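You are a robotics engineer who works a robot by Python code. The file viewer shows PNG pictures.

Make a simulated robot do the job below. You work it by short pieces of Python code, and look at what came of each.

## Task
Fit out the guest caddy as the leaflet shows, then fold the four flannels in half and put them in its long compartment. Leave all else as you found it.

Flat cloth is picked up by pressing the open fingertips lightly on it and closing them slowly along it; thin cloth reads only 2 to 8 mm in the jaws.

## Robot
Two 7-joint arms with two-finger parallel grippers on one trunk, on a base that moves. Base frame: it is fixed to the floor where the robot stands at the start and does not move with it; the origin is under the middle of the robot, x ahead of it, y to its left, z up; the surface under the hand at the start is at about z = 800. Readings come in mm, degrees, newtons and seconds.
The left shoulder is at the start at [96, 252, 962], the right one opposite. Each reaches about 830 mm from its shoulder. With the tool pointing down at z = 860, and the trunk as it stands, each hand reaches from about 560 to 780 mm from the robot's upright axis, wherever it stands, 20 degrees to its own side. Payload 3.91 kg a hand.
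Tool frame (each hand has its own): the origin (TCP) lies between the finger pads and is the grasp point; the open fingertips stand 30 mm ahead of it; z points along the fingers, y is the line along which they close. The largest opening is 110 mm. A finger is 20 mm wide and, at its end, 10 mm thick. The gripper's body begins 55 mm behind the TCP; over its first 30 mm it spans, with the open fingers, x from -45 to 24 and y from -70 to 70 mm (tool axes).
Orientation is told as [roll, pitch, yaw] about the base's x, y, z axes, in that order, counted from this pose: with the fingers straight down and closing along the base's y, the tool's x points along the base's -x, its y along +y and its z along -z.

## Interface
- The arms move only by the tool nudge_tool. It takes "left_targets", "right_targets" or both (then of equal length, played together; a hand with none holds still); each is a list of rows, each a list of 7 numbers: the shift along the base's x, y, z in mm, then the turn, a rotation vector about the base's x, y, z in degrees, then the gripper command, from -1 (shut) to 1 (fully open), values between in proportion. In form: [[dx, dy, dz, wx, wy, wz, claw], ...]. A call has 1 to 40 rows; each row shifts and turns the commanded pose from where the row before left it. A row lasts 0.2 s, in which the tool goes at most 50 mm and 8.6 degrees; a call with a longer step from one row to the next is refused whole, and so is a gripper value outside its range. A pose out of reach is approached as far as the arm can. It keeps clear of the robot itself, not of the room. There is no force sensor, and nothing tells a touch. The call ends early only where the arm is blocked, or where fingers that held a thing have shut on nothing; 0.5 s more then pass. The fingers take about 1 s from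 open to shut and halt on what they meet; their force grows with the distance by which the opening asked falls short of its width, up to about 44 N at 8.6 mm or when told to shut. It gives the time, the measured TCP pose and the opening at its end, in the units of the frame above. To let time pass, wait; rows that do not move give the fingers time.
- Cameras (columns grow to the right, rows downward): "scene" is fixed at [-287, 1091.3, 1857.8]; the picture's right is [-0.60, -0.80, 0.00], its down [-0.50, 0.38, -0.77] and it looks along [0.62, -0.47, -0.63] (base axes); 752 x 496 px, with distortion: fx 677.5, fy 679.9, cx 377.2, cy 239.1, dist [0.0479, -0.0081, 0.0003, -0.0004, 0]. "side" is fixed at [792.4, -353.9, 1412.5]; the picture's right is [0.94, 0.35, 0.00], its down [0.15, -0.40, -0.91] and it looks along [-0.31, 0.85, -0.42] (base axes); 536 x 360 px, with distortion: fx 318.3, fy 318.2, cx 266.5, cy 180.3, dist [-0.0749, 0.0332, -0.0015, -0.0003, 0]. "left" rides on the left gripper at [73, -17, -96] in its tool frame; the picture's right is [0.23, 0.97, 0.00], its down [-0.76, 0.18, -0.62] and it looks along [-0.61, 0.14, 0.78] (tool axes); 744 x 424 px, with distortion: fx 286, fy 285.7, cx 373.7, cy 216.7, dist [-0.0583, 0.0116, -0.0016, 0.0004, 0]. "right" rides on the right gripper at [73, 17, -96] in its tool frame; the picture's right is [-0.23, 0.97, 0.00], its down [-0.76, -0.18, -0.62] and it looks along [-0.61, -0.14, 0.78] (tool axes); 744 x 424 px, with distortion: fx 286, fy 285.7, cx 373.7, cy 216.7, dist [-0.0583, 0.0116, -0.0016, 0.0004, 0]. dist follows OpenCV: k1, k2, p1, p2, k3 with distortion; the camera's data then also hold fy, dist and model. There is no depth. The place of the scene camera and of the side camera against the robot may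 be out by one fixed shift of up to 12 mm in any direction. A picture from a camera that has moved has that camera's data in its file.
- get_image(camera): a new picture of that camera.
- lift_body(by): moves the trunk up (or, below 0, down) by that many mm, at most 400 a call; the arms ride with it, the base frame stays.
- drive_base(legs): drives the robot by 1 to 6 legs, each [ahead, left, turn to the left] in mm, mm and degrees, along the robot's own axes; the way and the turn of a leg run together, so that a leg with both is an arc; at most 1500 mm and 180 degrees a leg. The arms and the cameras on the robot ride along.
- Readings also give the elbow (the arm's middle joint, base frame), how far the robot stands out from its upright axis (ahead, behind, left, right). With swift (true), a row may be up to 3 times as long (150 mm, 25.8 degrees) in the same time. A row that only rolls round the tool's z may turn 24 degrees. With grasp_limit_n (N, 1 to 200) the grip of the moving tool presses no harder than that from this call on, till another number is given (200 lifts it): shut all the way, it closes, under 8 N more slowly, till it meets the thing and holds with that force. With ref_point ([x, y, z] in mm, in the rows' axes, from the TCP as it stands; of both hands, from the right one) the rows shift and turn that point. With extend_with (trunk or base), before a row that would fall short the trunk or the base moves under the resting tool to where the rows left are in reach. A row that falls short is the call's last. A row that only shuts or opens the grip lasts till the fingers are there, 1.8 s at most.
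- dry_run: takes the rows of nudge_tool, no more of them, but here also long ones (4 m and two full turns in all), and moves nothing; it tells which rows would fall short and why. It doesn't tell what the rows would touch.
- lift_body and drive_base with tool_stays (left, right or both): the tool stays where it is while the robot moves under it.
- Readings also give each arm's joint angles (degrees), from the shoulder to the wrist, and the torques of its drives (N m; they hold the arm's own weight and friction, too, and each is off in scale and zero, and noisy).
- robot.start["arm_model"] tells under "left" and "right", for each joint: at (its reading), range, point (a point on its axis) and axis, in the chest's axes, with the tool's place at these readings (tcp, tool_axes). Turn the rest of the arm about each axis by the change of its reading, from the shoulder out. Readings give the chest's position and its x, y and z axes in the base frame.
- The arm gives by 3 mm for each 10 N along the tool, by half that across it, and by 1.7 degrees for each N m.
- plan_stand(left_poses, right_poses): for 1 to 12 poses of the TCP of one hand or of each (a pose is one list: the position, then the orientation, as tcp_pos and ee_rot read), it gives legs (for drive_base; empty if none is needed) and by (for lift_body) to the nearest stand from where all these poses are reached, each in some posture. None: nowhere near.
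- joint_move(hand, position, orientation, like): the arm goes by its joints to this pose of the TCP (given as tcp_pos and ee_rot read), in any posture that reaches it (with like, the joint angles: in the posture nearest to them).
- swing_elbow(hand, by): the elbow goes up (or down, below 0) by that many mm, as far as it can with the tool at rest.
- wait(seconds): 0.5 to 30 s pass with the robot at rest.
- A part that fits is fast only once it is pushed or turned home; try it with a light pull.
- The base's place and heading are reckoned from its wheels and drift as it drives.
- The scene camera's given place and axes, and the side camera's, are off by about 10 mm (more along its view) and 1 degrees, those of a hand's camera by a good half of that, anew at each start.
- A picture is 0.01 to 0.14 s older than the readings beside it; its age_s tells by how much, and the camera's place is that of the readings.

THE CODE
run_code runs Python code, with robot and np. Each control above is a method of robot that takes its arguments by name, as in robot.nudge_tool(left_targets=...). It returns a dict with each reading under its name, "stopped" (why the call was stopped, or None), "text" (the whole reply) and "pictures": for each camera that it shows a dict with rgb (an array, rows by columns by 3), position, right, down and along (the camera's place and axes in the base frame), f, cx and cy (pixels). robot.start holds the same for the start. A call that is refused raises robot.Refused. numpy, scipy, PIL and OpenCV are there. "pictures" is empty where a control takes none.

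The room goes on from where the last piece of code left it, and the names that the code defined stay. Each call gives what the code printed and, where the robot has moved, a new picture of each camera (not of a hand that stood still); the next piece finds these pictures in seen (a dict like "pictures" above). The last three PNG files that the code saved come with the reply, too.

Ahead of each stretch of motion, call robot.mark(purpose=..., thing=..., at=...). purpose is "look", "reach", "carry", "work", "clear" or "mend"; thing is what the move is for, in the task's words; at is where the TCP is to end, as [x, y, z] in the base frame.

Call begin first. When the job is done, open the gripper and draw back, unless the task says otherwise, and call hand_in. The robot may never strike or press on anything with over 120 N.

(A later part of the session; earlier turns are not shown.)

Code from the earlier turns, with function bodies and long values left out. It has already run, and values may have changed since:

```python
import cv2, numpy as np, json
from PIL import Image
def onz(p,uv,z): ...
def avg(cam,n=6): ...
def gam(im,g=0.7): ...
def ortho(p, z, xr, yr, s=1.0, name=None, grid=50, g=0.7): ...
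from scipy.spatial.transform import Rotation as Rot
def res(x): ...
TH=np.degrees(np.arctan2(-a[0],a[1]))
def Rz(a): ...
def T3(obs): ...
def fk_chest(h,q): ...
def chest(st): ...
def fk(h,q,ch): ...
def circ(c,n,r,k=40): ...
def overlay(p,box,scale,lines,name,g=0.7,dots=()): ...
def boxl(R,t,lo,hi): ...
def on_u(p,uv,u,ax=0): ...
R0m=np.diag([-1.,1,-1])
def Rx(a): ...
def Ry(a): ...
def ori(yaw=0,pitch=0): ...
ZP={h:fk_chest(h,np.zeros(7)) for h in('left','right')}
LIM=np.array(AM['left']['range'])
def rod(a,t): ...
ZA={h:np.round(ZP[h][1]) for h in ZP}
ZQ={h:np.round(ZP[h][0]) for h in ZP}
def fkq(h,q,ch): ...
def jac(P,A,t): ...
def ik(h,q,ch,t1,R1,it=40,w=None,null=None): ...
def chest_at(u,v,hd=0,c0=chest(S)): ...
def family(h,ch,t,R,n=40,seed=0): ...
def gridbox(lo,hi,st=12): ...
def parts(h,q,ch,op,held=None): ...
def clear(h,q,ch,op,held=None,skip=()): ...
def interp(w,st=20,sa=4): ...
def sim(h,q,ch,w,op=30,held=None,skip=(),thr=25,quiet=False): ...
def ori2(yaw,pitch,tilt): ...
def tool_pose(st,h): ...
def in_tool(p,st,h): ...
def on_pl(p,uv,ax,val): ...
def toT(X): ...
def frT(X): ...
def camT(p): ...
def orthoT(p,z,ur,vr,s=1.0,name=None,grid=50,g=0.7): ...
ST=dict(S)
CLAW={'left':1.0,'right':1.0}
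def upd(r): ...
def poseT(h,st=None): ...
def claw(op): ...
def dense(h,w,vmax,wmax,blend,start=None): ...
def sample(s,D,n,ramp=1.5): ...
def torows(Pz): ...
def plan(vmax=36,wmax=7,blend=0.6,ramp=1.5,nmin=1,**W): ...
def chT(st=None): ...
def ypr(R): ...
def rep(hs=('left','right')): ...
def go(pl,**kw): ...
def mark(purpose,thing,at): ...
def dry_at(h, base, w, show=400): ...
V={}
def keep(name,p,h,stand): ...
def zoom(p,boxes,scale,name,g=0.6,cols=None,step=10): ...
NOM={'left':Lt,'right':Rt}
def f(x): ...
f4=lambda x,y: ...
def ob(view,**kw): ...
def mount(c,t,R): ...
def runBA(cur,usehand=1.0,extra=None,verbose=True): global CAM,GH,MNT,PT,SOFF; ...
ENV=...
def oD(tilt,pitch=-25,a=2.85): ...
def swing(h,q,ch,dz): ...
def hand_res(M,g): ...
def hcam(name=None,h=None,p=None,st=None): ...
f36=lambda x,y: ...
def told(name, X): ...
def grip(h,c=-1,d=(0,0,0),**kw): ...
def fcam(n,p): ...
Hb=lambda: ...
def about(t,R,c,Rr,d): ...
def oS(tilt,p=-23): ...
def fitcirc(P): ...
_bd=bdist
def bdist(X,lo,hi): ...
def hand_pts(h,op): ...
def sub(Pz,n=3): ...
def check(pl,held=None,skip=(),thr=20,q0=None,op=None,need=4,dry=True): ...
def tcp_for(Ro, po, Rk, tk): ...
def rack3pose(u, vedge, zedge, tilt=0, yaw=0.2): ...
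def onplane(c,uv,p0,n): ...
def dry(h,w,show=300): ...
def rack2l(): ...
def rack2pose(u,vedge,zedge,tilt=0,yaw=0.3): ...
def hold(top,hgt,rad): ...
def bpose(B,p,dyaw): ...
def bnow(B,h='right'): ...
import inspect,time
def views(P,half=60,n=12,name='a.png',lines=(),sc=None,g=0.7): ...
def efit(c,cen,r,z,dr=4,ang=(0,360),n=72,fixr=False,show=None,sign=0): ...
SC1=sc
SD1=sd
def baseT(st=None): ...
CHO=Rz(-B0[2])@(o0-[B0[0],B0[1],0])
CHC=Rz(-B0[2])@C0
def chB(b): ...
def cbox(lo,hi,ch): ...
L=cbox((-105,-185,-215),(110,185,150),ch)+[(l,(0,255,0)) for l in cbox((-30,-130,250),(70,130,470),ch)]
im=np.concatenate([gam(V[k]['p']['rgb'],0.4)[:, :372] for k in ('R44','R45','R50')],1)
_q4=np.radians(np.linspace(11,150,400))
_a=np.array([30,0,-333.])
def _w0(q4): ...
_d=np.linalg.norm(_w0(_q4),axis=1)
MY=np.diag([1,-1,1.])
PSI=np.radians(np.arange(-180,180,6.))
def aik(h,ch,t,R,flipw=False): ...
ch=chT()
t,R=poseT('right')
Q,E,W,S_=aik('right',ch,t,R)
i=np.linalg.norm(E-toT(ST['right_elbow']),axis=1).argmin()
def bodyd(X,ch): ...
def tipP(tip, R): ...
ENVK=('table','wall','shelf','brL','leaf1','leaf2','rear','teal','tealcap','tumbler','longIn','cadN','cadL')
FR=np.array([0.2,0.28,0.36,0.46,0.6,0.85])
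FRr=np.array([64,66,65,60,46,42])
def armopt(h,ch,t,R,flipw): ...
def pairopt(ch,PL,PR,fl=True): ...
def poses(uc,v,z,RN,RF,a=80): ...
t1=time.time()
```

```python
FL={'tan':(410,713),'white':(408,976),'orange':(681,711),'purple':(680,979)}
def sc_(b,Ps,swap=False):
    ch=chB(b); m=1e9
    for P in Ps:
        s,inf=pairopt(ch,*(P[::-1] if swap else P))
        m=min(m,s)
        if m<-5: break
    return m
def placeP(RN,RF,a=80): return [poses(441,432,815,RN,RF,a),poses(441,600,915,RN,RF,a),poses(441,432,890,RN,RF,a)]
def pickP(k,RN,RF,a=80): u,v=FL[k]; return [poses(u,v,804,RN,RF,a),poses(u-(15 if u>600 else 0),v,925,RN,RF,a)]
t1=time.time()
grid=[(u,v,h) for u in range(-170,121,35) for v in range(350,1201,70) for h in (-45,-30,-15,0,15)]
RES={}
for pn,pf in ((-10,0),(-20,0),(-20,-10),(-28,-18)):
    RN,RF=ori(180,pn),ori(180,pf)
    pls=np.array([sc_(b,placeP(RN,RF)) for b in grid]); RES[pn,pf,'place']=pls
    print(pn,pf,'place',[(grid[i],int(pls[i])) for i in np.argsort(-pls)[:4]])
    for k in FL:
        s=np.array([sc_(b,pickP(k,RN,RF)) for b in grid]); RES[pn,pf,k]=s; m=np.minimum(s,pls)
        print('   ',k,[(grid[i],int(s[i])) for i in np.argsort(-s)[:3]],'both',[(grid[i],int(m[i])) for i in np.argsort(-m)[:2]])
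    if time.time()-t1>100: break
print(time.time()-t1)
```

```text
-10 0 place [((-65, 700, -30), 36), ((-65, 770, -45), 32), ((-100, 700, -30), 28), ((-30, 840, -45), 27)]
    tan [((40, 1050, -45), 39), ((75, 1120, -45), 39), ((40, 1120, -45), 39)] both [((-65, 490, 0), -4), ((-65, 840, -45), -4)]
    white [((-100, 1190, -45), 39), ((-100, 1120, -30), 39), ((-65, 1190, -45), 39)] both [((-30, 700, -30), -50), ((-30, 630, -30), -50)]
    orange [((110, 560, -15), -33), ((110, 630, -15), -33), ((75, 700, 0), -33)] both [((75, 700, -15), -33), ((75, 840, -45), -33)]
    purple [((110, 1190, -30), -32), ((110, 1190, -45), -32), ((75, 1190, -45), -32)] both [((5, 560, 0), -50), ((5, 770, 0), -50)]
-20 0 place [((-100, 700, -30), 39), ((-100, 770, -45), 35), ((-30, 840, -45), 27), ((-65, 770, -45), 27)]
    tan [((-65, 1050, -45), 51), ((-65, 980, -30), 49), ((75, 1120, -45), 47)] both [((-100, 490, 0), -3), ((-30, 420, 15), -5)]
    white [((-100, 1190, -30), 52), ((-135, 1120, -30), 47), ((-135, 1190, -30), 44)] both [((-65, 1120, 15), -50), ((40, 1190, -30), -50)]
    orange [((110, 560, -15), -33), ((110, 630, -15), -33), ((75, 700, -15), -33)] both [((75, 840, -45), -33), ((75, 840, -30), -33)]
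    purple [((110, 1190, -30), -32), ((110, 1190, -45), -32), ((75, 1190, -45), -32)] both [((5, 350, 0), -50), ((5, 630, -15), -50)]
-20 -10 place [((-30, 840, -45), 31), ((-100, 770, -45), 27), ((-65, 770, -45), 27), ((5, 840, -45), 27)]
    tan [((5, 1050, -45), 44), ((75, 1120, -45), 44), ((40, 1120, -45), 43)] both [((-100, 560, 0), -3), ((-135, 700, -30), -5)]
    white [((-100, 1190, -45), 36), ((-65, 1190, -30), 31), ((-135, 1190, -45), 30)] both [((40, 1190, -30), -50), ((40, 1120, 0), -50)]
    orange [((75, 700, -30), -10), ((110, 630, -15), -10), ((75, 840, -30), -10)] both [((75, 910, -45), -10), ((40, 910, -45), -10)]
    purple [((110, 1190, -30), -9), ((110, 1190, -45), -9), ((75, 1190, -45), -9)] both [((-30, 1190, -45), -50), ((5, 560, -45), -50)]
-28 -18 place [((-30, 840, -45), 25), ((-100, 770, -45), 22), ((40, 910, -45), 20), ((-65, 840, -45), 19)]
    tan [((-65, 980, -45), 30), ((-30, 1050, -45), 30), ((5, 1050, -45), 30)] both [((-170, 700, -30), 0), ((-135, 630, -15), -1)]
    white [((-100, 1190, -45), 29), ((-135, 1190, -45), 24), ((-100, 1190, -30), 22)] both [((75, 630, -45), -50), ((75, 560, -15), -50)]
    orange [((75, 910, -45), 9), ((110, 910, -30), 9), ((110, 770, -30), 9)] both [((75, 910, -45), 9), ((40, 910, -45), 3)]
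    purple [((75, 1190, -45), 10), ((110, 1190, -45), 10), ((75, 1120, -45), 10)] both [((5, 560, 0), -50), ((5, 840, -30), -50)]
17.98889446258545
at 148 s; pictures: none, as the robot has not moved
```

```python
CHO0,CHC0=CHO.copy(),CHC.copy()
t1=time.time()
grid=[(u,v,h) for u in range(-170,106,34) for v in range(420,1201,65) for h in (-45,-30,-15,0)]
def scan(cfgs,a=80):
  for nm,RN,RF in cfgs:
    pls=np.array([sc_(b,placeP(RN,RF,a)) for b in grid])
    print(nm,'place',[(grid[i],int(pls[i])) for i in np.argsort(-pls)[:3]])
    for k in FL:
        s=np.array([sc_(b,pickP(k,RN,RF,a)) for b in grid]); m=np.minimum(s,pls)
        print('   ',k,[(grid[i],int(s[i])) for i in np.argsort(-s)[:2]],'both',[(grid[i],int(m[i])) for i in np.argsort(-m)[:2]])
cf=[('N180/20 F180/0',ori(180,-20),ori(180,0)),('N0/15 F0/0',ori(0,15),ori(0,0)),('N0/20 F0/8',ori(0,20),ori(0,8)),('N180/25 F0/5',ori(180,-25),ori(0,5))]
for dz,pt,x in ((0,38,84),(130,20,45)):
    CHO=np.array([x,3.5,974.3+dz]); CHC=Ry(pt); print('dz',dz,CHC[0].round(2))
    scan(cf)
CHO,CHC=CHO0.copy(),CHC0.copy()
print(time.time()-t1)
```

```text
dz 0 [0.79 0.   0.62]
N180/20 F180/0 place [((-68, 810, -45), 33), ((-102, 680, -30), 32), ((-34, 810, -45), 28)]
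    tan [((34, 1070, -45), 51), ((-102, 940, -30), 49)] both [((-102, 485, 0), -6), ((-136, 680, -30), -7)]
    white [((-102, 1200, -30), 50), ((-136, 1135, -30), 46)] both [((-34, 1200, -30), -50), ((0, 485, -30), -50)]
    orange [((102, 1070, -45), -33), ((102, 1005, -45), -33)] both [((34, 745, -15), -33), ((34, 810, -30), -33)]
    purple [((102, 1200, -30), -32), ((102, 1135, -15), -32)] both [((0, 615, -45), -50), ((0, 810, -15), -50)]
N0/15 F0/0 place [((-102, 680, -30), 39), ((-68, 810, -45), 33), ((-136, 550, -15), 29)]
    tan [((68, 1135, -45), 46), ((0, 1070, -45), 46)] both [((-102, 615, -15), -2), ((-102, 810, -45), -3)]
    white [((-136, 1200, -30), 46), ((-170, 1005, -15), 46)] both [((-34, 1135, 0), -50), ((0, 485, -15), -50)]
    orange [((102, 1005, -45), 11), ((68, 745, -15), 11)] both [((34, 810, -30), 0), ((102, 875, -45), -1)]
    purple [((102, 1200, -30), 12), ((102, 1200, -45), 12)] both [((0, 875, -15), -50), ((0, 1070, 0), -50)]
N0/20 F0/8 place [((0, 875, -45), 39), ((-136, 680, -30), 39), ((-102, 810, -45), 39)]
    tan [((102, 1135, -45), 39), ((-170, 1005, -45), 39)] both [((-136, 615, -15), 5), ((-102, 550, 0), 0)]
    white [((-170, 1070, -30), 39), ((-170, 1005, -15), 39)] both [((-34, 1135, 0), -50), ((34, 940, -45), -50)]
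    orange [((102, 1070, -45), 28), ((102, 1005, -45), 28)] both [((0, 810, -30), 10), ((68, 875, -45), 3)]
    purple [((102, 1200, -30), 29), ((102, 1200, -45), 29)] both [((0, 810, -45), -50), ((0, 1005, -15), -50)]
N180/25 F0/5 place [((-136, 550, -15), 9), ((0, 875, -45), 9), ((34, 875, -45), 9)]
    tan [((102, 1135, -45), 9), ((-170, 1005, -45), 9)] both [((-102, 615, -15), -7), ((-102, 485, 0), -8)]
    white [((-136, 875, 0), 9), ((-136, 1135, -30), 9)] both [((34, 1200, -45), -50), ((68, 810, -30), -50)]
    orange [((102, 1070, -45), 9), ((102, 1005, -45), 9)] both [((68, 875, -45), 4), ((34, 875, -45), -4)]
    purple [((102, 1200, -30), 9), ((102, 1200, -45), 9)] both [((0, 810, -45), -50), ((0, 1005, -15), -50)]
dz 130 [0.94 0.   0.34]
N180/20 F180/0 place [((-68, 680, -30), 44), ((-34, 615, -15), 43), ((-34, 680, -30), 42)]
    tan [((34, 940, -45), 52), ((0, 940, -30), 51)] both [((-34, 810, -45), 34), ((-34, 745, -30), 21)]
    white [((0, 1135, -45), 53), ((34, 1200, -45), 51)] both [((0, 875, -45), -50), ((0, 1070, -45), -50)]
    orange [((102, 1005, -45), -33), ((68, 745, -15), -33)] both [((68, 745, -15), -33), ((68, 810, -45), -33)]
    purple [((102, 1200, -30), -32), ((102, 1200, -45), -32)] both [((0, 940, -45), -50), ((0, 1135, -30), -50)]
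N0/15 F0/0 place [((-34, 615, -15), 45), ((-34, 485, 0), 45), ((-68, 680, -30), 44)]
    tan [((102, 1070, -45), 46), ((68, 1135, -45), 46)] both [((-34, 810, -45), 30), ((0, 810, -45), 30)]
    white [((34, 1200, -45), 46), ((0, 1200, -45), 46)] both [((0, 940, -45), -50), ((0, 1135, -45), -50)]
    orange [((102, 1005, -45), 11), ((68, 875, -30), 11)] both [((102, 810, -30), 11), ((102, 745, -30), 11)]
    purple [((102, 1135, -30), 12), ((102, 1070, -15), 12)] both [((0, 1005, -30), -50), ((0, 1200, 0), -50)]
N0/20 F0/8 place [((68, 875, -45), 39), ((68, 810, -45), 39), ((34, 745, -45), 39)]
    tan [((102, 1135, -45), 39), ((102, 1070, -45), 39)] both [((-34, 745, -30), 37), ((-34, 810, -45), 34)]
    white [((-170, 1135, -30), 39), ((-170, 1200, -30), 39)] both [((34, 810, -30), -49), ((0, 875, -45), -49)]
    orange [((68, 810, -30), 28), ((68, 1005, -45), 28)] both [((68, 810, -30), 18), ((102, 875, -45), 16)]
    purple [((102, 1200, -30), 29), ((102, 1200, -45), 29)] both [((0, 1005, -45), -50), ((0, 1200, -30), -50)]
N180/25 F0/5 place [((68, 745, -45), 9), ((68, 810, -30), 9), ((68, 810, -45), 9)]
    tan [((102, 1135, -45), 9), ((102, 1070, -45), 9)] both [((34, 875, -45), 9), ((-68, 615, -15), 9)]
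    white [((102, 1200, -45), 9), ((-170, 1005, -15), 9)] both [((-34, 1200, -45), -50), ((68, 550, -15), -50)]
    orange [((68, 745, -30), 9), ((68, 1005, -45), 9)] both [((68, 745, -30), 9), ((102, 875, -45), 9)]
    purple [((102, 1200, -45), 9), ((102, 1135, -30), 9)] both [((0, 940, -15), -50), ((0, 1135, 0), -50)]
33.02890992164612
at 148 s; pictures: none, as the robot has not moved
```

```python
t0,R0_=poseT('right')
w=[(t0+[0,0,25],R0_,54),(t0+[6,0,62],ori(-152,-22),54)]
pl=plan(vmax=26,right=w)
if check(pl,need=0.5,thr=20):
    mark('clear','soap',w[-1][0]+[0,0,150]); r=go(pl)
    r=upd(robot.lift_body(by=150)); rep(); print(ST['chest axes'],ST['stands out'],ST['trunk travel left (down, up)'],ST['robot x, y, heading'])
    B0=baseT(); o0,C0=chT(); CHO=Rz(-B0[2])@(o0-[B0[0],B0[1],0]); CHC=Rz(-B0[2])@C0; print(B0,CHO.round(1),CHC.round(3))
```

```text
right 4 rows; q [137.  40. -68. 129. -88. 100.  71.] err0 elbz [989, 1014, 1017] {'finger/longIn': (6, 1.3), 'finger/rack2': (17, 0.0), 'finger/dish': (0, 0.0), 'finger/tumbler': (9, 0.0)}
dry: every row is in reach | clear
right miss [-0.2  0.2  0.6] 0.26
right [352.2 329.7 939.7] [   0.2   22.1 -151.8] w 53.7 q [138.0, 40.0, -69.0, 129.0, -88.0, 100.0, 71.0] elb [ 333.    7. 1019.] tq [13.12, -1.63, 4.07, -2.67, -0.53, -0.12, 0.05]
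t 149.5 chest [-23.1 394.6 973.5] stopped: None
left [ 214.8  882.5 1236.5] [-0.4  0.1 10.5] w 110.0 q [24.0, 130.0, 26.0, 90.0, 132.0, -105.0, 17.0] elb [ -77.  893. 1326.] tq [8.32, 10.51, 6.0, -4.16, 0.09, -0.15, -0.11]
right [ 352.6  329.8 1088.5] [   0.2   22.1 -151.8] w 53.7 q [118.0, 35.0, -57.0, 124.0, -94.0, 109.0, 66.0] elb [ 323.   27. 1118.] tq [14.55, -1.29, 4.12, -1.6, -0.35, -0.14, 0.06]
t 151.8 chest [ -50.6  389.7 1116.9] stopped: None
[[0.7933, 0.3635, -0.4885], [-0.4166, 0.9091, -0.0001], [0.4441, 0.2036, 0.8726]] [490.0, 300.0, 580.0, 500.0] [-371.0, 143.0] [-196.2, 338.1, 24.5]
[-105.48695898  376.40211408   10.02890009] [  56.3    3.6 1116.9] [[ 0.873 -0.002  0.489]
 [ 0.002  1.     0.001]
 [-0.488 -0.     0.873]]
at 152 s; pictures: scene, right, left, side
```

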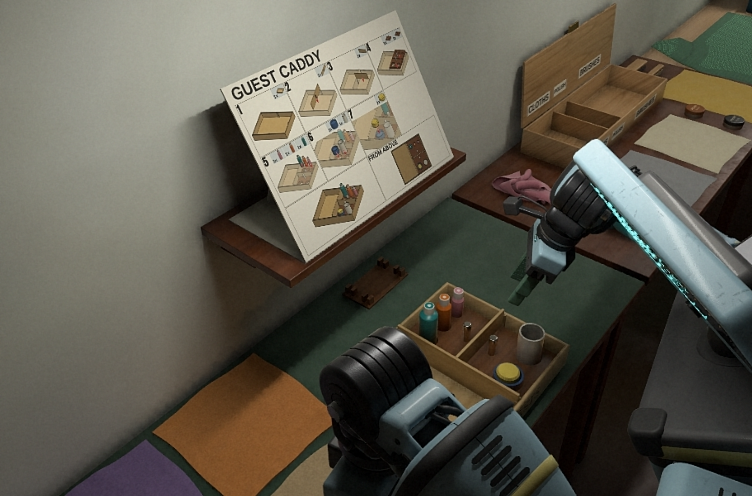

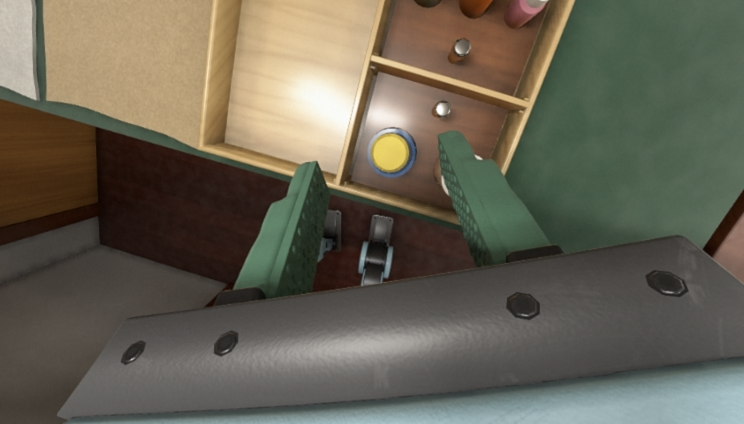

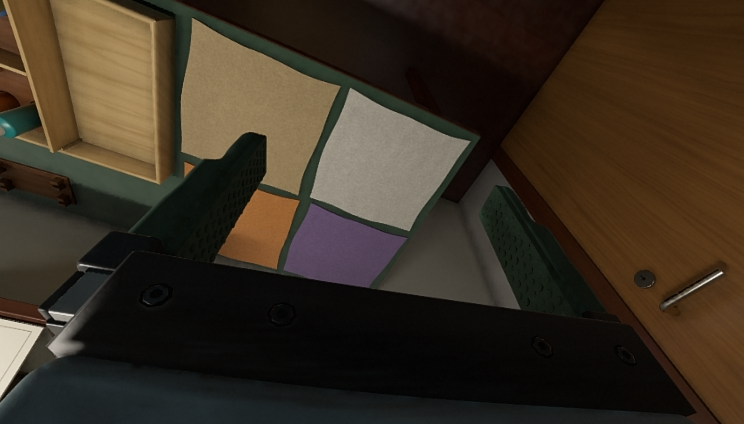

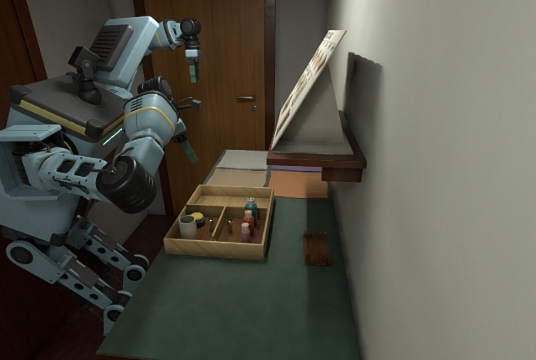

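```python
keep('L3',avg('left'),'left',2); keep('R56',avg('right'),'right',2)
t1=time.time()
grid=[(u,v,h) for u in range(-130,106,26) for v in range(560,1201,45) for h in (-45,-37,-30,-22,-15)]
def scan2(nm,RN,RF,ks,a):
    pls=np.array([sc_(b,placeP(RN,RF,a)) for b in grid])
    print(nm,a,'place',[(grid[i],int(pls[i])) for i in np.argsort(-pls)[:3]])
    for k in ks:
        s=np.array([sc_(b,pickP(k,RN,RF,a)) for b in grid]); m=np.minimum(s,pls)
        print('   ',k,[(grid[i],int(s[i])) for i in np.argsort(-s)[:3]],'both',[(grid[i],int(m[i])) for i in np.argsort(-m)[:4]])
        RES[nm,k]=s
    RES[nm,'place']=pls
scan2('8/0',ori(0,8),ori(0,0),('tan','white'),85)
scan2('14/0',ori(0,14),ori(0,0),('tan','white'),82)
scan2('16/7',ori(0,16),ori(0,7),('orange','purple'),84)
print(time.time()-t1)
c=hcam('L3'); print(onz(c,[(413,70)],0), on_pl(c,[(413,70),(440,110)],0,312))
```

```text
8/0 85 place [((0, 605, -15), 39), ((0, 650, -15), 39), ((-26, 650, -22), 39)]
    tan [((-130, 830, -30), 41), ((-130, 830, -22), 41), ((-130, 830, -15), 41)] both [((-26, 650, -15), 32), ((-26, 785, -37), 31), ((-26, 740, -30), 31), ((-26, 695, -22), 31)]
    white [((-130, 1145, -22), 41), ((-26, 965, -15), 41), ((-26, 1010, -22), 41)] both [((78, 830, -30), -44), ((78, 785, -22), -47), ((26, 875, -45), -49), ((26, 605, -15), -50)]
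14/0 82 place [((-26, 650, -22), 42), ((-26, 560, -15), 42), ((-26, 695, -22), 42)]
    tan [((-104, 695, -15), 48), ((-26, 1010, -45), 48), ((-26, 830, -22), 48)] both [((-26, 830, -45), 30), ((-26, 785, -37), 26), ((0, 830, -45), 21), ((-52, 740, -30), 20)]
    white [((-130, 1145, -37), 48), ((-26, 1100, -37), 48), ((-26, 1145, -45), 48)] both [((78, 785, -22), -47), ((52, 1190, -37), -50), ((78, 605, -15), -50), ((78, 650, -45), -50)]
16/7 84 place [((-104, 650, -22), 41), ((-104, 695, -30), 41), ((-104, 560, -15), 41)]
    orange [((104, 650, -15), 22), ((104, 740, -15), 22), ((104, 695, -15), 22)] both [((78, 785, -30), 22), ((104, 830, -37), 22), ((78, 830, -37), 17), ((104, 875, -45), 13)]
    purple [((104, 1190, -30), 23), ((104, 1190, -37), 23), ((104, 1190, -45), 23)] both [((26, 830, -45), -50), ((26, 695, -15), -50), ((26, 740, -45), -50), ((26, 740, -37), -50)]
18.376041650772095
[[ 302.06969975 1084.04365279    0.        ]] [[ 312.         1099.44849313  -88.21075548]
 [ 312.         1124.69497991  473.89681207]]
at 152 s; pictures: none, as the robot has not moved
```

```python
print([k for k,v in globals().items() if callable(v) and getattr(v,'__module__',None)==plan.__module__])
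import linecache
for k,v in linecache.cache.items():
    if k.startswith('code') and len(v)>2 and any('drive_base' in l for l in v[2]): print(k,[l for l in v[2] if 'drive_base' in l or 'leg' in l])
BS=(-26,695,-22); ch=chB(BS); RN,RF=ori(0,8),ori(0,0); A_=85
for P in [poses(410,713,890,RN,RF,A_)]+pickP('tan',RN,RF,A_)+placeP(RN,RF,A_): print(pairopt(ch,*P))
def dry2(base,wl,wr,show=700):
    x,y,hd=ST['robot x, y, heading']; T={}
    for h,w in (('left',wl),('right',wr)):
        t,R=tool_pose(ST,h); rows=[]
        for a in w:
            t1=Rz(hd)@Rz(-base[2])@(np.array(a[0],float)-[base[0],base[1],0])+[x,y,0]; R1=Rz(hd-base[2])@a[1]
            rows.append([float(x_) for x_ in np.r_[t1-t,np.degrees(Rot.from_matrix(R1@R.T).as_rotvec()),CLAW[h]]]); t,R=t1,R1
        T[h+'_targets']=rows
    return robot.dry_run(**T)['text'][:show]
seq=[poses(410,713,z,RN,RF,A_) for z in (890,804,925)]+[poses(441,600,915,RN,RF,A_),poses(441,432,815,RN,RF,A_),poses(441,432,890,RN,RF,A_)]
print(dry2(BS,[((520,850,1050),ori(-10,0))]+[s[0] for s in seq],[((330,540,1000),ori(-90,-5))]+[s[1] for s in seq]))
```

```text
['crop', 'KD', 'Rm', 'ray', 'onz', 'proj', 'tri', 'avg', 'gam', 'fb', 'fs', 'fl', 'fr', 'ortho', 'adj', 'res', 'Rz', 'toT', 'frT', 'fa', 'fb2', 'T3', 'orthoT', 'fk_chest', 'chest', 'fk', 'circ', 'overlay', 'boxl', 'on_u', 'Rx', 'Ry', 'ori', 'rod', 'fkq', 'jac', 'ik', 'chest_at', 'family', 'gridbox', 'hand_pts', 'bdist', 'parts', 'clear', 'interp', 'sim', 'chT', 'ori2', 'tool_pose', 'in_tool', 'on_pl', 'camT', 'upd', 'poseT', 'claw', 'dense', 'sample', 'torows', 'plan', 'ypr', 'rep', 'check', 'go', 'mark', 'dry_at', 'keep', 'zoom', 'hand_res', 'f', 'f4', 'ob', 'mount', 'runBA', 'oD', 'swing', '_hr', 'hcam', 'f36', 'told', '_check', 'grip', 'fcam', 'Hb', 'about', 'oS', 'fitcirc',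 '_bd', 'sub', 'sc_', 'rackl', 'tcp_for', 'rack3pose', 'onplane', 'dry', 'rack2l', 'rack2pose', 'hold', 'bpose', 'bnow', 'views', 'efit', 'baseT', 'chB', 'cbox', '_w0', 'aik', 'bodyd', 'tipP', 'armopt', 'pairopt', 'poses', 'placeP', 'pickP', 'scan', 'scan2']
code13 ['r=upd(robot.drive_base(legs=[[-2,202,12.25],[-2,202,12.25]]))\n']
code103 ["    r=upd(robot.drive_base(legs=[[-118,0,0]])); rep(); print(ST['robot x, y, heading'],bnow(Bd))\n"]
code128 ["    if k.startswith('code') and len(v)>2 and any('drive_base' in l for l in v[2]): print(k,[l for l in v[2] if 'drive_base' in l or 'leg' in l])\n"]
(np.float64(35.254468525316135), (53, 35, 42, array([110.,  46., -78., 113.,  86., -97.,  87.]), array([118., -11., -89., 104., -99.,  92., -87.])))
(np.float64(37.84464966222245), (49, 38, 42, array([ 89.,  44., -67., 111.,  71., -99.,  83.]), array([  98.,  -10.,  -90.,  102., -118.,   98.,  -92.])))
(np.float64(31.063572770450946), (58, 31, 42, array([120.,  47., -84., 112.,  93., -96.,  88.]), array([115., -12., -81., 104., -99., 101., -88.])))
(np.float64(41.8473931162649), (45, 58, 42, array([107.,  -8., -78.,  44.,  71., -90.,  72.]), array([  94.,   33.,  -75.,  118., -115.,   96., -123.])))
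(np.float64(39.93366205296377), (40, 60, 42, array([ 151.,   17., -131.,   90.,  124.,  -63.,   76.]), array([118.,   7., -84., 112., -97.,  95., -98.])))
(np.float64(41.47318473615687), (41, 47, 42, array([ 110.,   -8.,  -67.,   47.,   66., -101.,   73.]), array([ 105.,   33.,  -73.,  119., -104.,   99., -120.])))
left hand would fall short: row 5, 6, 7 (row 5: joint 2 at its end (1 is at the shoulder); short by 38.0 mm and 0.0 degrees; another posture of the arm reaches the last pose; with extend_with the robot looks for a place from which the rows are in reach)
at 152 s; pictures: scene, side
```

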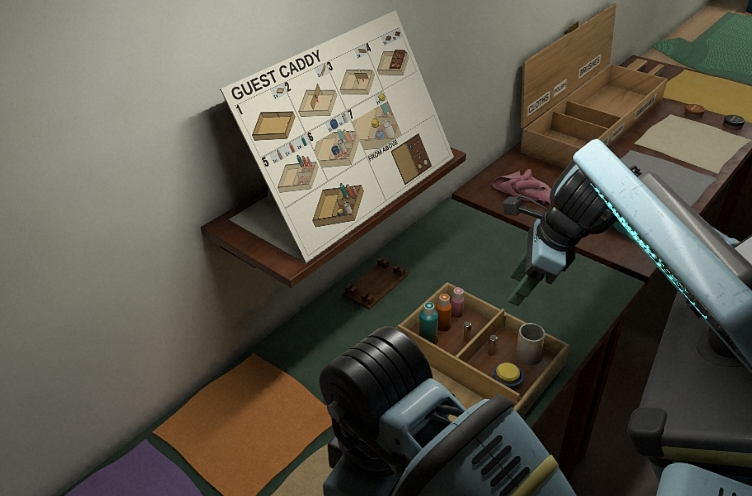

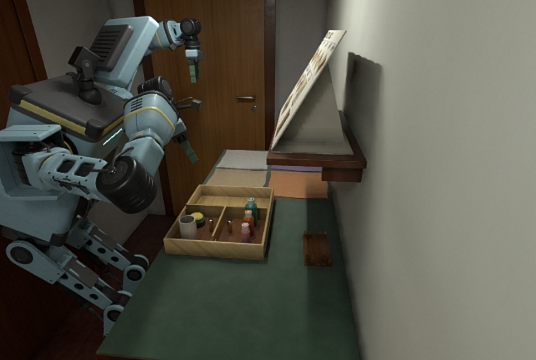

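```python
def leg(b0,b1):
    th=np.radians(b1[2]-b0[2]); d=Rz(-b0[2]-np.degrees(th)/2)@[b1[0]-b0[0],b1[1]-b0[1],0]
    k=1 if abs(th)<1e-6 else (th/2)/np.sin(th/2)
    return [float(d[0]*k),float(d[1]*k),float(np.degrees(th))]
def arc(b0,l,n=12):
    out=[]
    for s in np.linspace(0,1,n):
        th=np.radians(l[2]*s); k=1 if abs(th)<1e-6 else np.sin(th/2)/(th/2)
        d=Rz(b0[2]+np.degrees(th)/2)@[l[0]*s*k,l[1]*s*k,0]; out.append((b0[0]+d[0],b0[1]+d[1],b0[2]+l[2]*s))
    return out
def drivechk(b0,l,qs=None,thr=60,op=60):
    mn={}
    for b in arc(b0,l):
        ch=chB(b)
        for h in ('left','right'):
            q=np.array(qs[h] if qs else ST[h+'_joint angles'],float)
            for k,v in clear(h,q,ch,op).items(): mn[(h,)+k]=min(mn.get((h,)+k,1e9),v)
        body=np.concatenate(cbox((-105,-185,-260),(110,185,150),ch)+cbox((-20,-155,205),(55,155,455),ch))
        legs_=np.array([[x,y,z] for x,z in((260,450),(150,620),(-300,700)) for y in(-150,0,150)])@Rz(b[2]).T+[b[0],b[1],0]
        for e in ('table','shelf','leaf1','leaf2','rear','side','cadN'): mn['trunk',e]=min(mn.get(('trunk',e),1e9),bdist(body,*ENV[e]).min())
        for e,bx in (('tleg',((285,1060,0),(335,1110,800))),('rear',ENV['rear'])): mn['legs',e]=min(mn.get(('legs',e),1e9),bdist(legs_,*bx).min())
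    print('leg',np.round(l,1),{'/'.join(k):int(v) for k,v in mn.items() if v<thr})
BS=(-26,690,-21)
l=leg(baseT(),BS); drivechk(baseT(),l,thr=100)
ch=chB(BS)
PL,PR=poses(410,713,885,RN,RF,A_)
QT={}
for h,P,seed in (('left',PL,[108,46,-76,113,86,-97,87]),('right',PR,[114,-11,-89,104,-99,92,-87])):
    q1,e=ik(h,np.array(seed,float),ch,*P); QT[h]=q1; q0=np.array(ST[h+'_joint angles']); mn={}
    tr=[]
    for s in np.linspace(0,1,21):
        q=q0+(q1-q0)*s; tr.append(fkq(h,q,ch)[2].round())
        for k,v in clear(h,q,ch,60).items(): mn[k]=min(mn.get(k,1e9),v)
    print(h,q1.round(),e,{'/'.join(k):int(v) for k,v in mn.items() if v<60}); print(np.array(tr[::2]).T)
    print(' elbow',fkq(h,q1,ch)[0][3].round())
    seq=[poses(410,713,z,RN,RF,A_) for z in (804,925)]+[poses(441,600,915,RN,RF,A_),poses(441,432,815,RN,RF,A_),poses(441,432,890,RN,RF,A_)]
    sim(h,q1,ch,[s[0 if h=='left' else 1] for s in seq],op=40,thr=20)
```

```text
leg [ 49.8 323.7 -31. ] {'legs/rear': 72}
left [108.  45. -77. 112.  85. -98.  86.] 3.630718582691778e-05 {}
[[ 509.  511.  511.  513.  518.  524.  529.  529.  523.  511.  495.]
 [ 959. 1019. 1055. 1065. 1050. 1013.  959.  895.  829.  767.  713.]
 [1237. 1198. 1146. 1088. 1032.  984.  948.  925.  914.  912.  915.]]
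 elbow [ 446. 1015. 1066.]
0 [495. 713. 834.] q [101.  45. -81. 110.  76. -90.  85.] elb [ 439. 1016. 1031.] err0 {'finger/table': 0}
1 [495. 713. 955.] q [ 112.   45.  -74.  112.   89. -102.   87.] elb [ 449. 1012. 1083.] err0 {'finger/table': 17}
2 [526. 600. 945.] q [ 114.   25.  -77.   90.   85. -100.   85.] elb [ 468.  898. 1083.] err0 {}
3 [526. 432. 845.] q [109.  -8. -84.  44.  77. -88.  72.] elb [ 406.  716. 1052.] err0 {'finger/table': 11, 'finger/cadL': 10, 'finger/longIn': 12, 'body/teal': 15}
4 [526. 432. 920.] q [115.  -8. -80.  46.  80. -95.  74.] elb [ 413.  718. 1090.] err0 {'finger/longIn': 12}
right [ 116.  -11.  -89.  104. -100.   93.  -86.] 0.000515670137601757 {}
[[ 343.  353.  360.  364.  365.  364.  360.  353.  344.  333.  321.]
 [ 414.  444.  476.  507.  539.  570.  601.  631.  659.  687.  713.]
 [1088. 1073. 1057. 1041. 1024. 1006.  988.  970.  952.  934.  916.]]
 elbow [ 287.  405. 1092.]
0 [321. 713. 835.] q [ 110.  -11.  -98.  102. -109.   87.  -86.] elb [ 283.  406. 1050.] err0 {'finger/table': 0}
1 [321. 713. 956.] q [120. -11. -84. 104. -96.  96. -86.] elb [ 288.  406. 1113.] err0 {'finger/table': 17}
2 [352. 600. 946.] q [118.   7. -84. 112. -97.  95. -97.] elb [ 262.  300. 1103.] err0 {}
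3 [352. 432. 846.] q [ 109.   35.  -92.  119. -108.   84. -117.] elb [ 159.  173. 1054.] err0 {'finger/table': 11, 'finger/cadL': 10, 'finger/longIn': 11}
4 [352. 432. 921.] q [ 116.   36.  -86.  120.  -98.   90. -116.] elb [ 163.  170. 1093.] err0 {'finger/longIn': 11}
at 152 s; pictures: none, as the robot has not moved
```

```python
mark('reach','tan flannel',tipP((410,713,804),RF))
r=upd(robot.drive_base(legs=[l])); print(baseT(),r['stopped'])
def jmove(h,P,like):
    t=frT(P[0]); e=Rot.from_matrix(Rz(TH)@P[1]@R0m.T).as_euler('xyz',degrees=True)
    r=upd(robot.joint_move(hand=h,position=[float(x) for x in t],orientation=[float(x) for x in e],like=[float(x) for x in like])); rep([h]); return r
if not r['stopped']:
    mark('reach','tan flannel',tipP((325,713,804),RN)); r=jmove('right',PR,QT['right'])
    mark('reach','tan flannel',tipP((495,713,804),RF)); r=jmove('left',PL,QT['left'])
    keep('L4',avg('left'),'left',3); keep('R57',avg('right'),'right',3)
    ims=[ortho(hcam(k),806,(250,620),(520,900),2.2,None,20,g=0.7) for k in ('L4','R57')]
    Image.fromarray(np.concatenate(ims,1)).save('a.png')
```

```text
[-18.91537833 693.83968499 -21.67109991] None
right [321.2 712.7 916. ] [ 0.  -8.   0.1] w 53.7 q [116.0, -11.0, -89.0, 104.0, -100.0, 93.0, -87.0] elb [ 285.  405. 1091.] tq [13.08, -0.83, 5.22, 0.6, -0.14, -0.11, 0.06]
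t 159.7 chest [  28.9  674.5 1116.6] stopped: None
left [494.7 713.1 915. ] [ 0.1 -0.1  0. ] w 110.0 q [106.0, 46.0, -74.0, 113.0, 84.0, -99.0, 87.0] elb [ 449. 1014. 1059.] tq [14.74, 0.62, 8.2, 0.92, -0.02, 0.01, -0.14]
t 163.7 chest [  28.8  674.6 1117. ] stopped: None
at 164 s; pictures: scene, right, left, side, a.png
```

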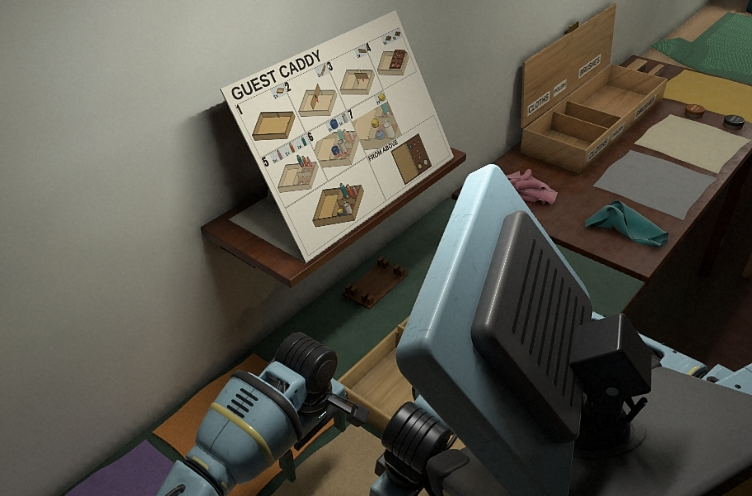

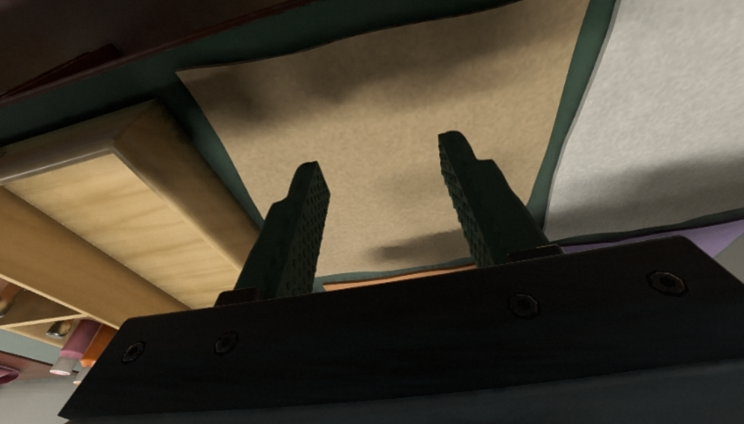

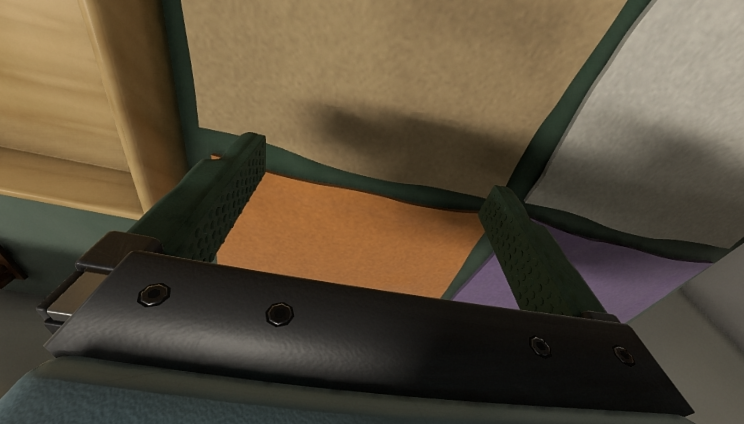

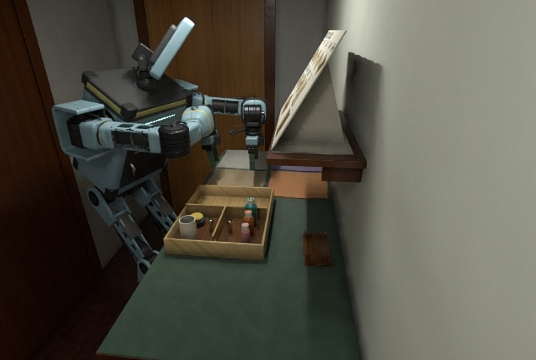

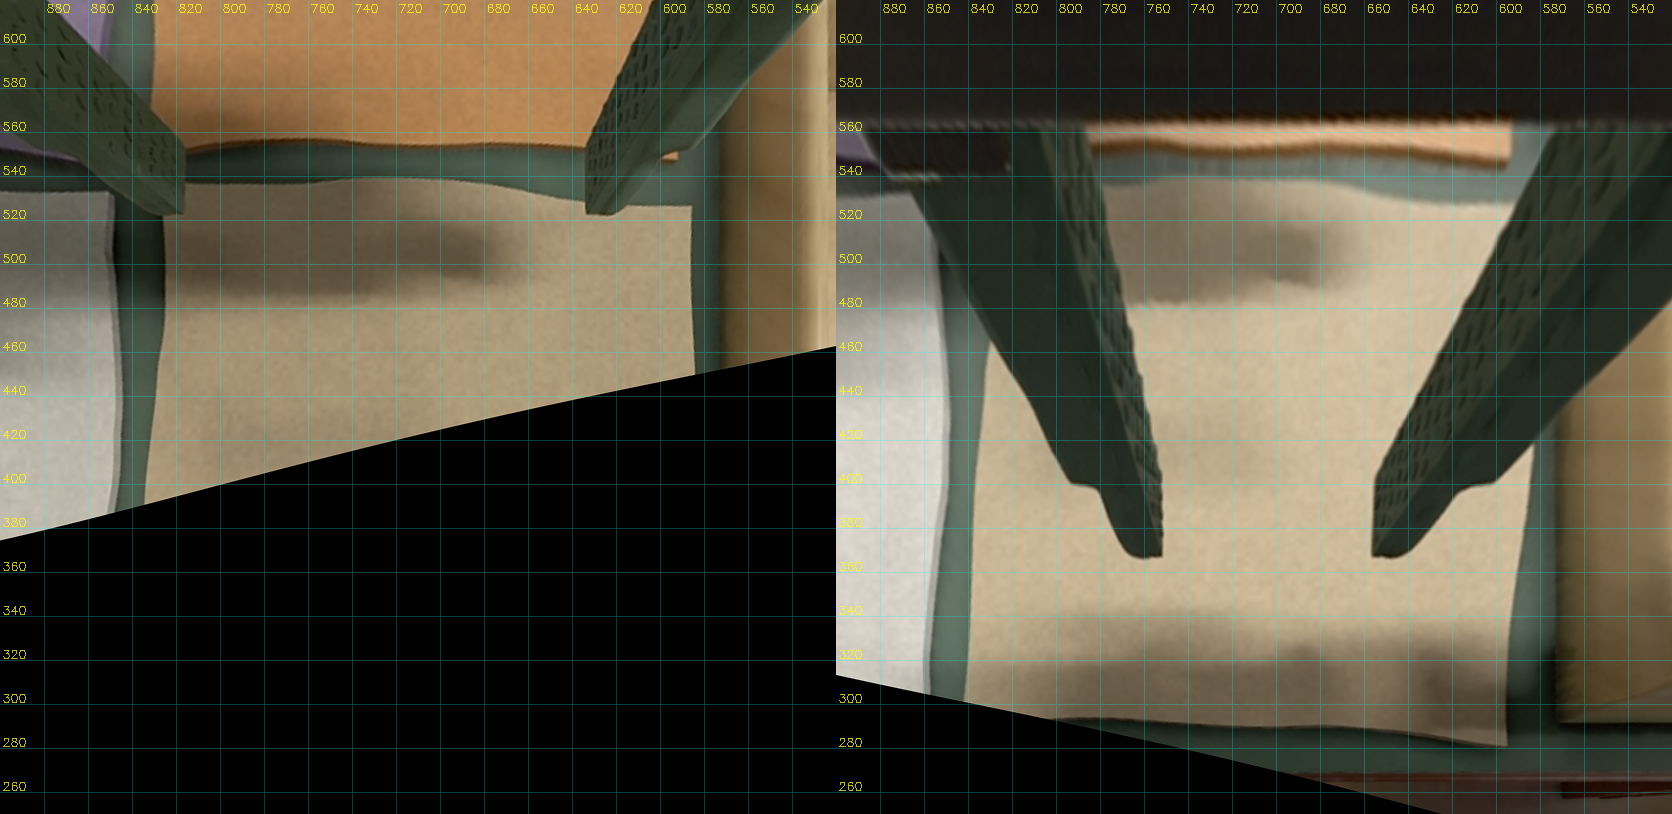

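```python
ims=[ortho(hcam(k),z,(270,610),(340,600),2.2,None,20,g=0.7) for k,z in (('L4',856),('R57',856),('R57',871))]
Image.fromarray(np.concatenate(ims,1)).save('a.png')
RN,RF=ori(-3,8),ori(-3,0)
pn,pf=(328,716.5),(497,706.5)
wl=[(tipP((*pf,835),RF),RF,44),(tipP((*pf,812),RF),RF,44)]; wr=[(tipP((*pn,835),RN),RN,44),(tipP((*pn,812),RN),RN,44)]
pl=plan(vmax=16,left=wl,right=wr)
for h,p,R in (('left',pf,RF),('right',pn,RN)):
    pl[h]=pl[h]+[(tipP((*p,z),R),R,claw(44)) for z in (807.5,804.5)]
if check(pl,skip=(('finger','table'),),thr=25):
    r=go(pl,grasp_limit_n=200)
```

```text
left 9 rows; q [ 99.  44. -79. 110.  76. -91.  82.] err0 elbz [1058, 1045, 1029, 1024, 1024] {}
right 9 rows; q [ 110.  -12.  -98.  101. -108.   87.  -84.] err0 elbz [1091, 1076, 1055, 1049, 1049] {}
dry: every row is in reach | clear
left miss [-0.1 -0.4 -0.2] 0.45
right miss [ 0.2 -0.2  0.5] 0.17
left [496.9 706.1 834.3] [-0.1  0.4 -3.2] w 45.8 q [98.0, 44.0, -78.0, 110.0, 76.0, -92.0, 82.0] elb [ 442. 1009. 1021.] tq [15.07, 1.25, 7.89, 1.91, 0.07, -0.02, -0.16]
right [324.  716.6 836.1] [-0.  -8.  -3.2] w 44.7 q [110.0, -12.0, -98.0, 101.0, -108.0, 87.0, -84.0] elb [ 282.  411. 1051.] tq [11.88, -3.45, 4.57, 0.82, -0.07, -0.03, 0.11]
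t 166.0 chest [  28.8  674.5 1116.9] stopped: None
at 166 s; pictures: scene, right, left, side, a.png
```

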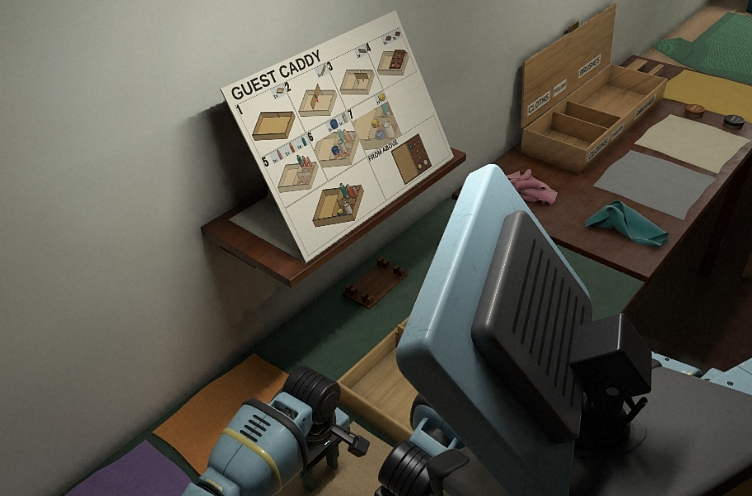

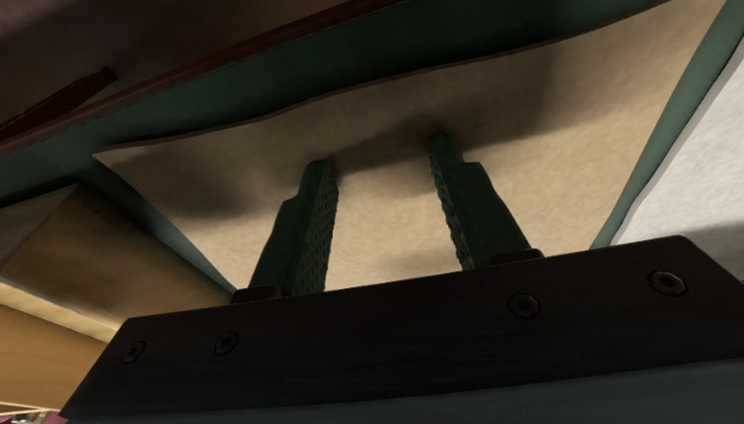

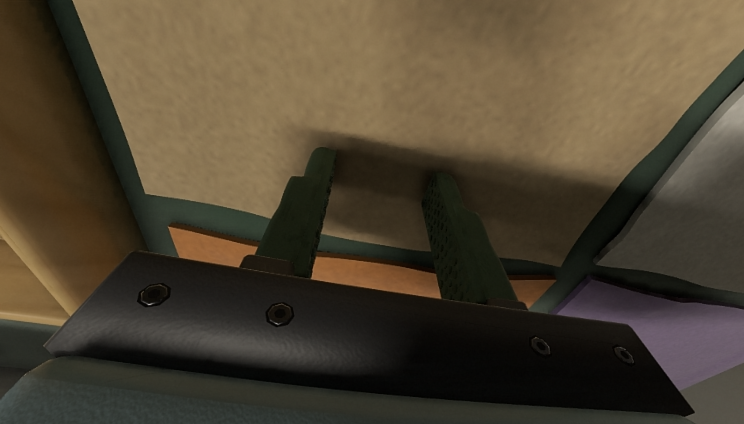

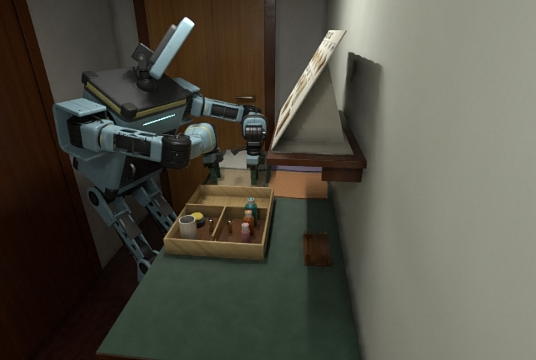

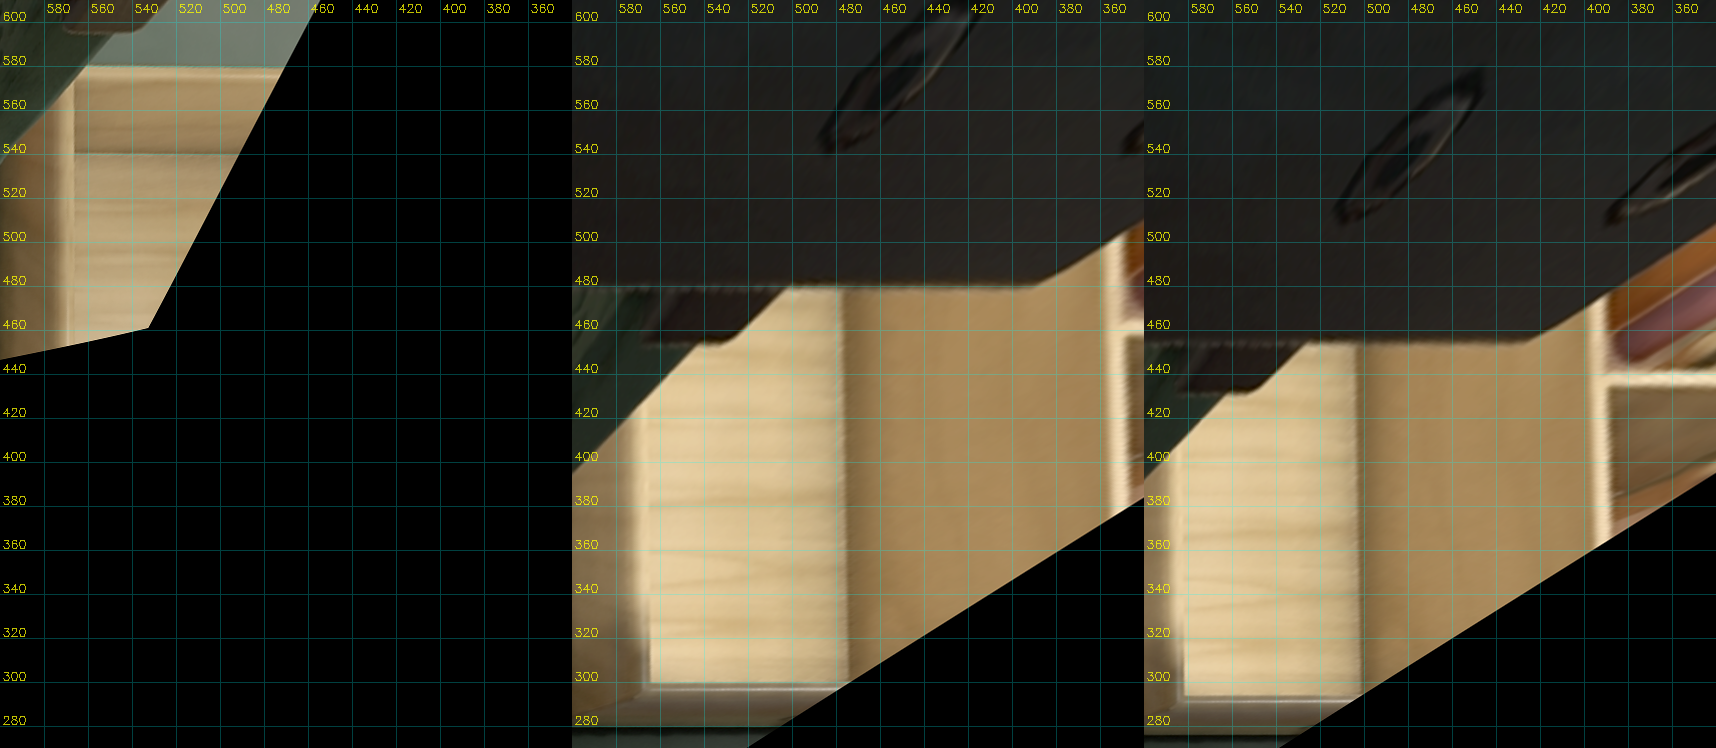

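```python
keep('L5',avg('left'),'left',3); keep('R58',avg('right'),'right',3)
rows=[]
for k,ur,vr in (('L4',(500,560),(570,860)),('L5',(500,560),(570,860)),('R57',(265,325),(570,860)),('R58',(265,325),(570,860))):
    rows.append(ortho(hcam(k),806,ur,vr,5,None,10,g=0.6)); print(k,np.round(hcam(k)['position']))
Image.fromarray(np.concatenate(rows,0)).save('a.png')
a=cv2.resize(gam(V['L5']['p']['rgb'],0.5)[110:250,270:500],None,fx=4,fy=4,interpolation=cv2.INTER_CUBIC); b=cv2.resize(gam(V['R58']['p']['rgb'],0.5)[100:240,270:500],None,fx=4,fy=4,interpolation=cv2.INTER_CUBIC)
Image.fromarray(np.concatenate([a,b],1)).save('b.png')
```

```text
L4 [ 428.  694. 1005.]
L5 [430. 691. 925.]
R57 [246. 724. 994.]
R58 [250. 732. 914.]
at 166 s; pictures: a.png, b.png
```

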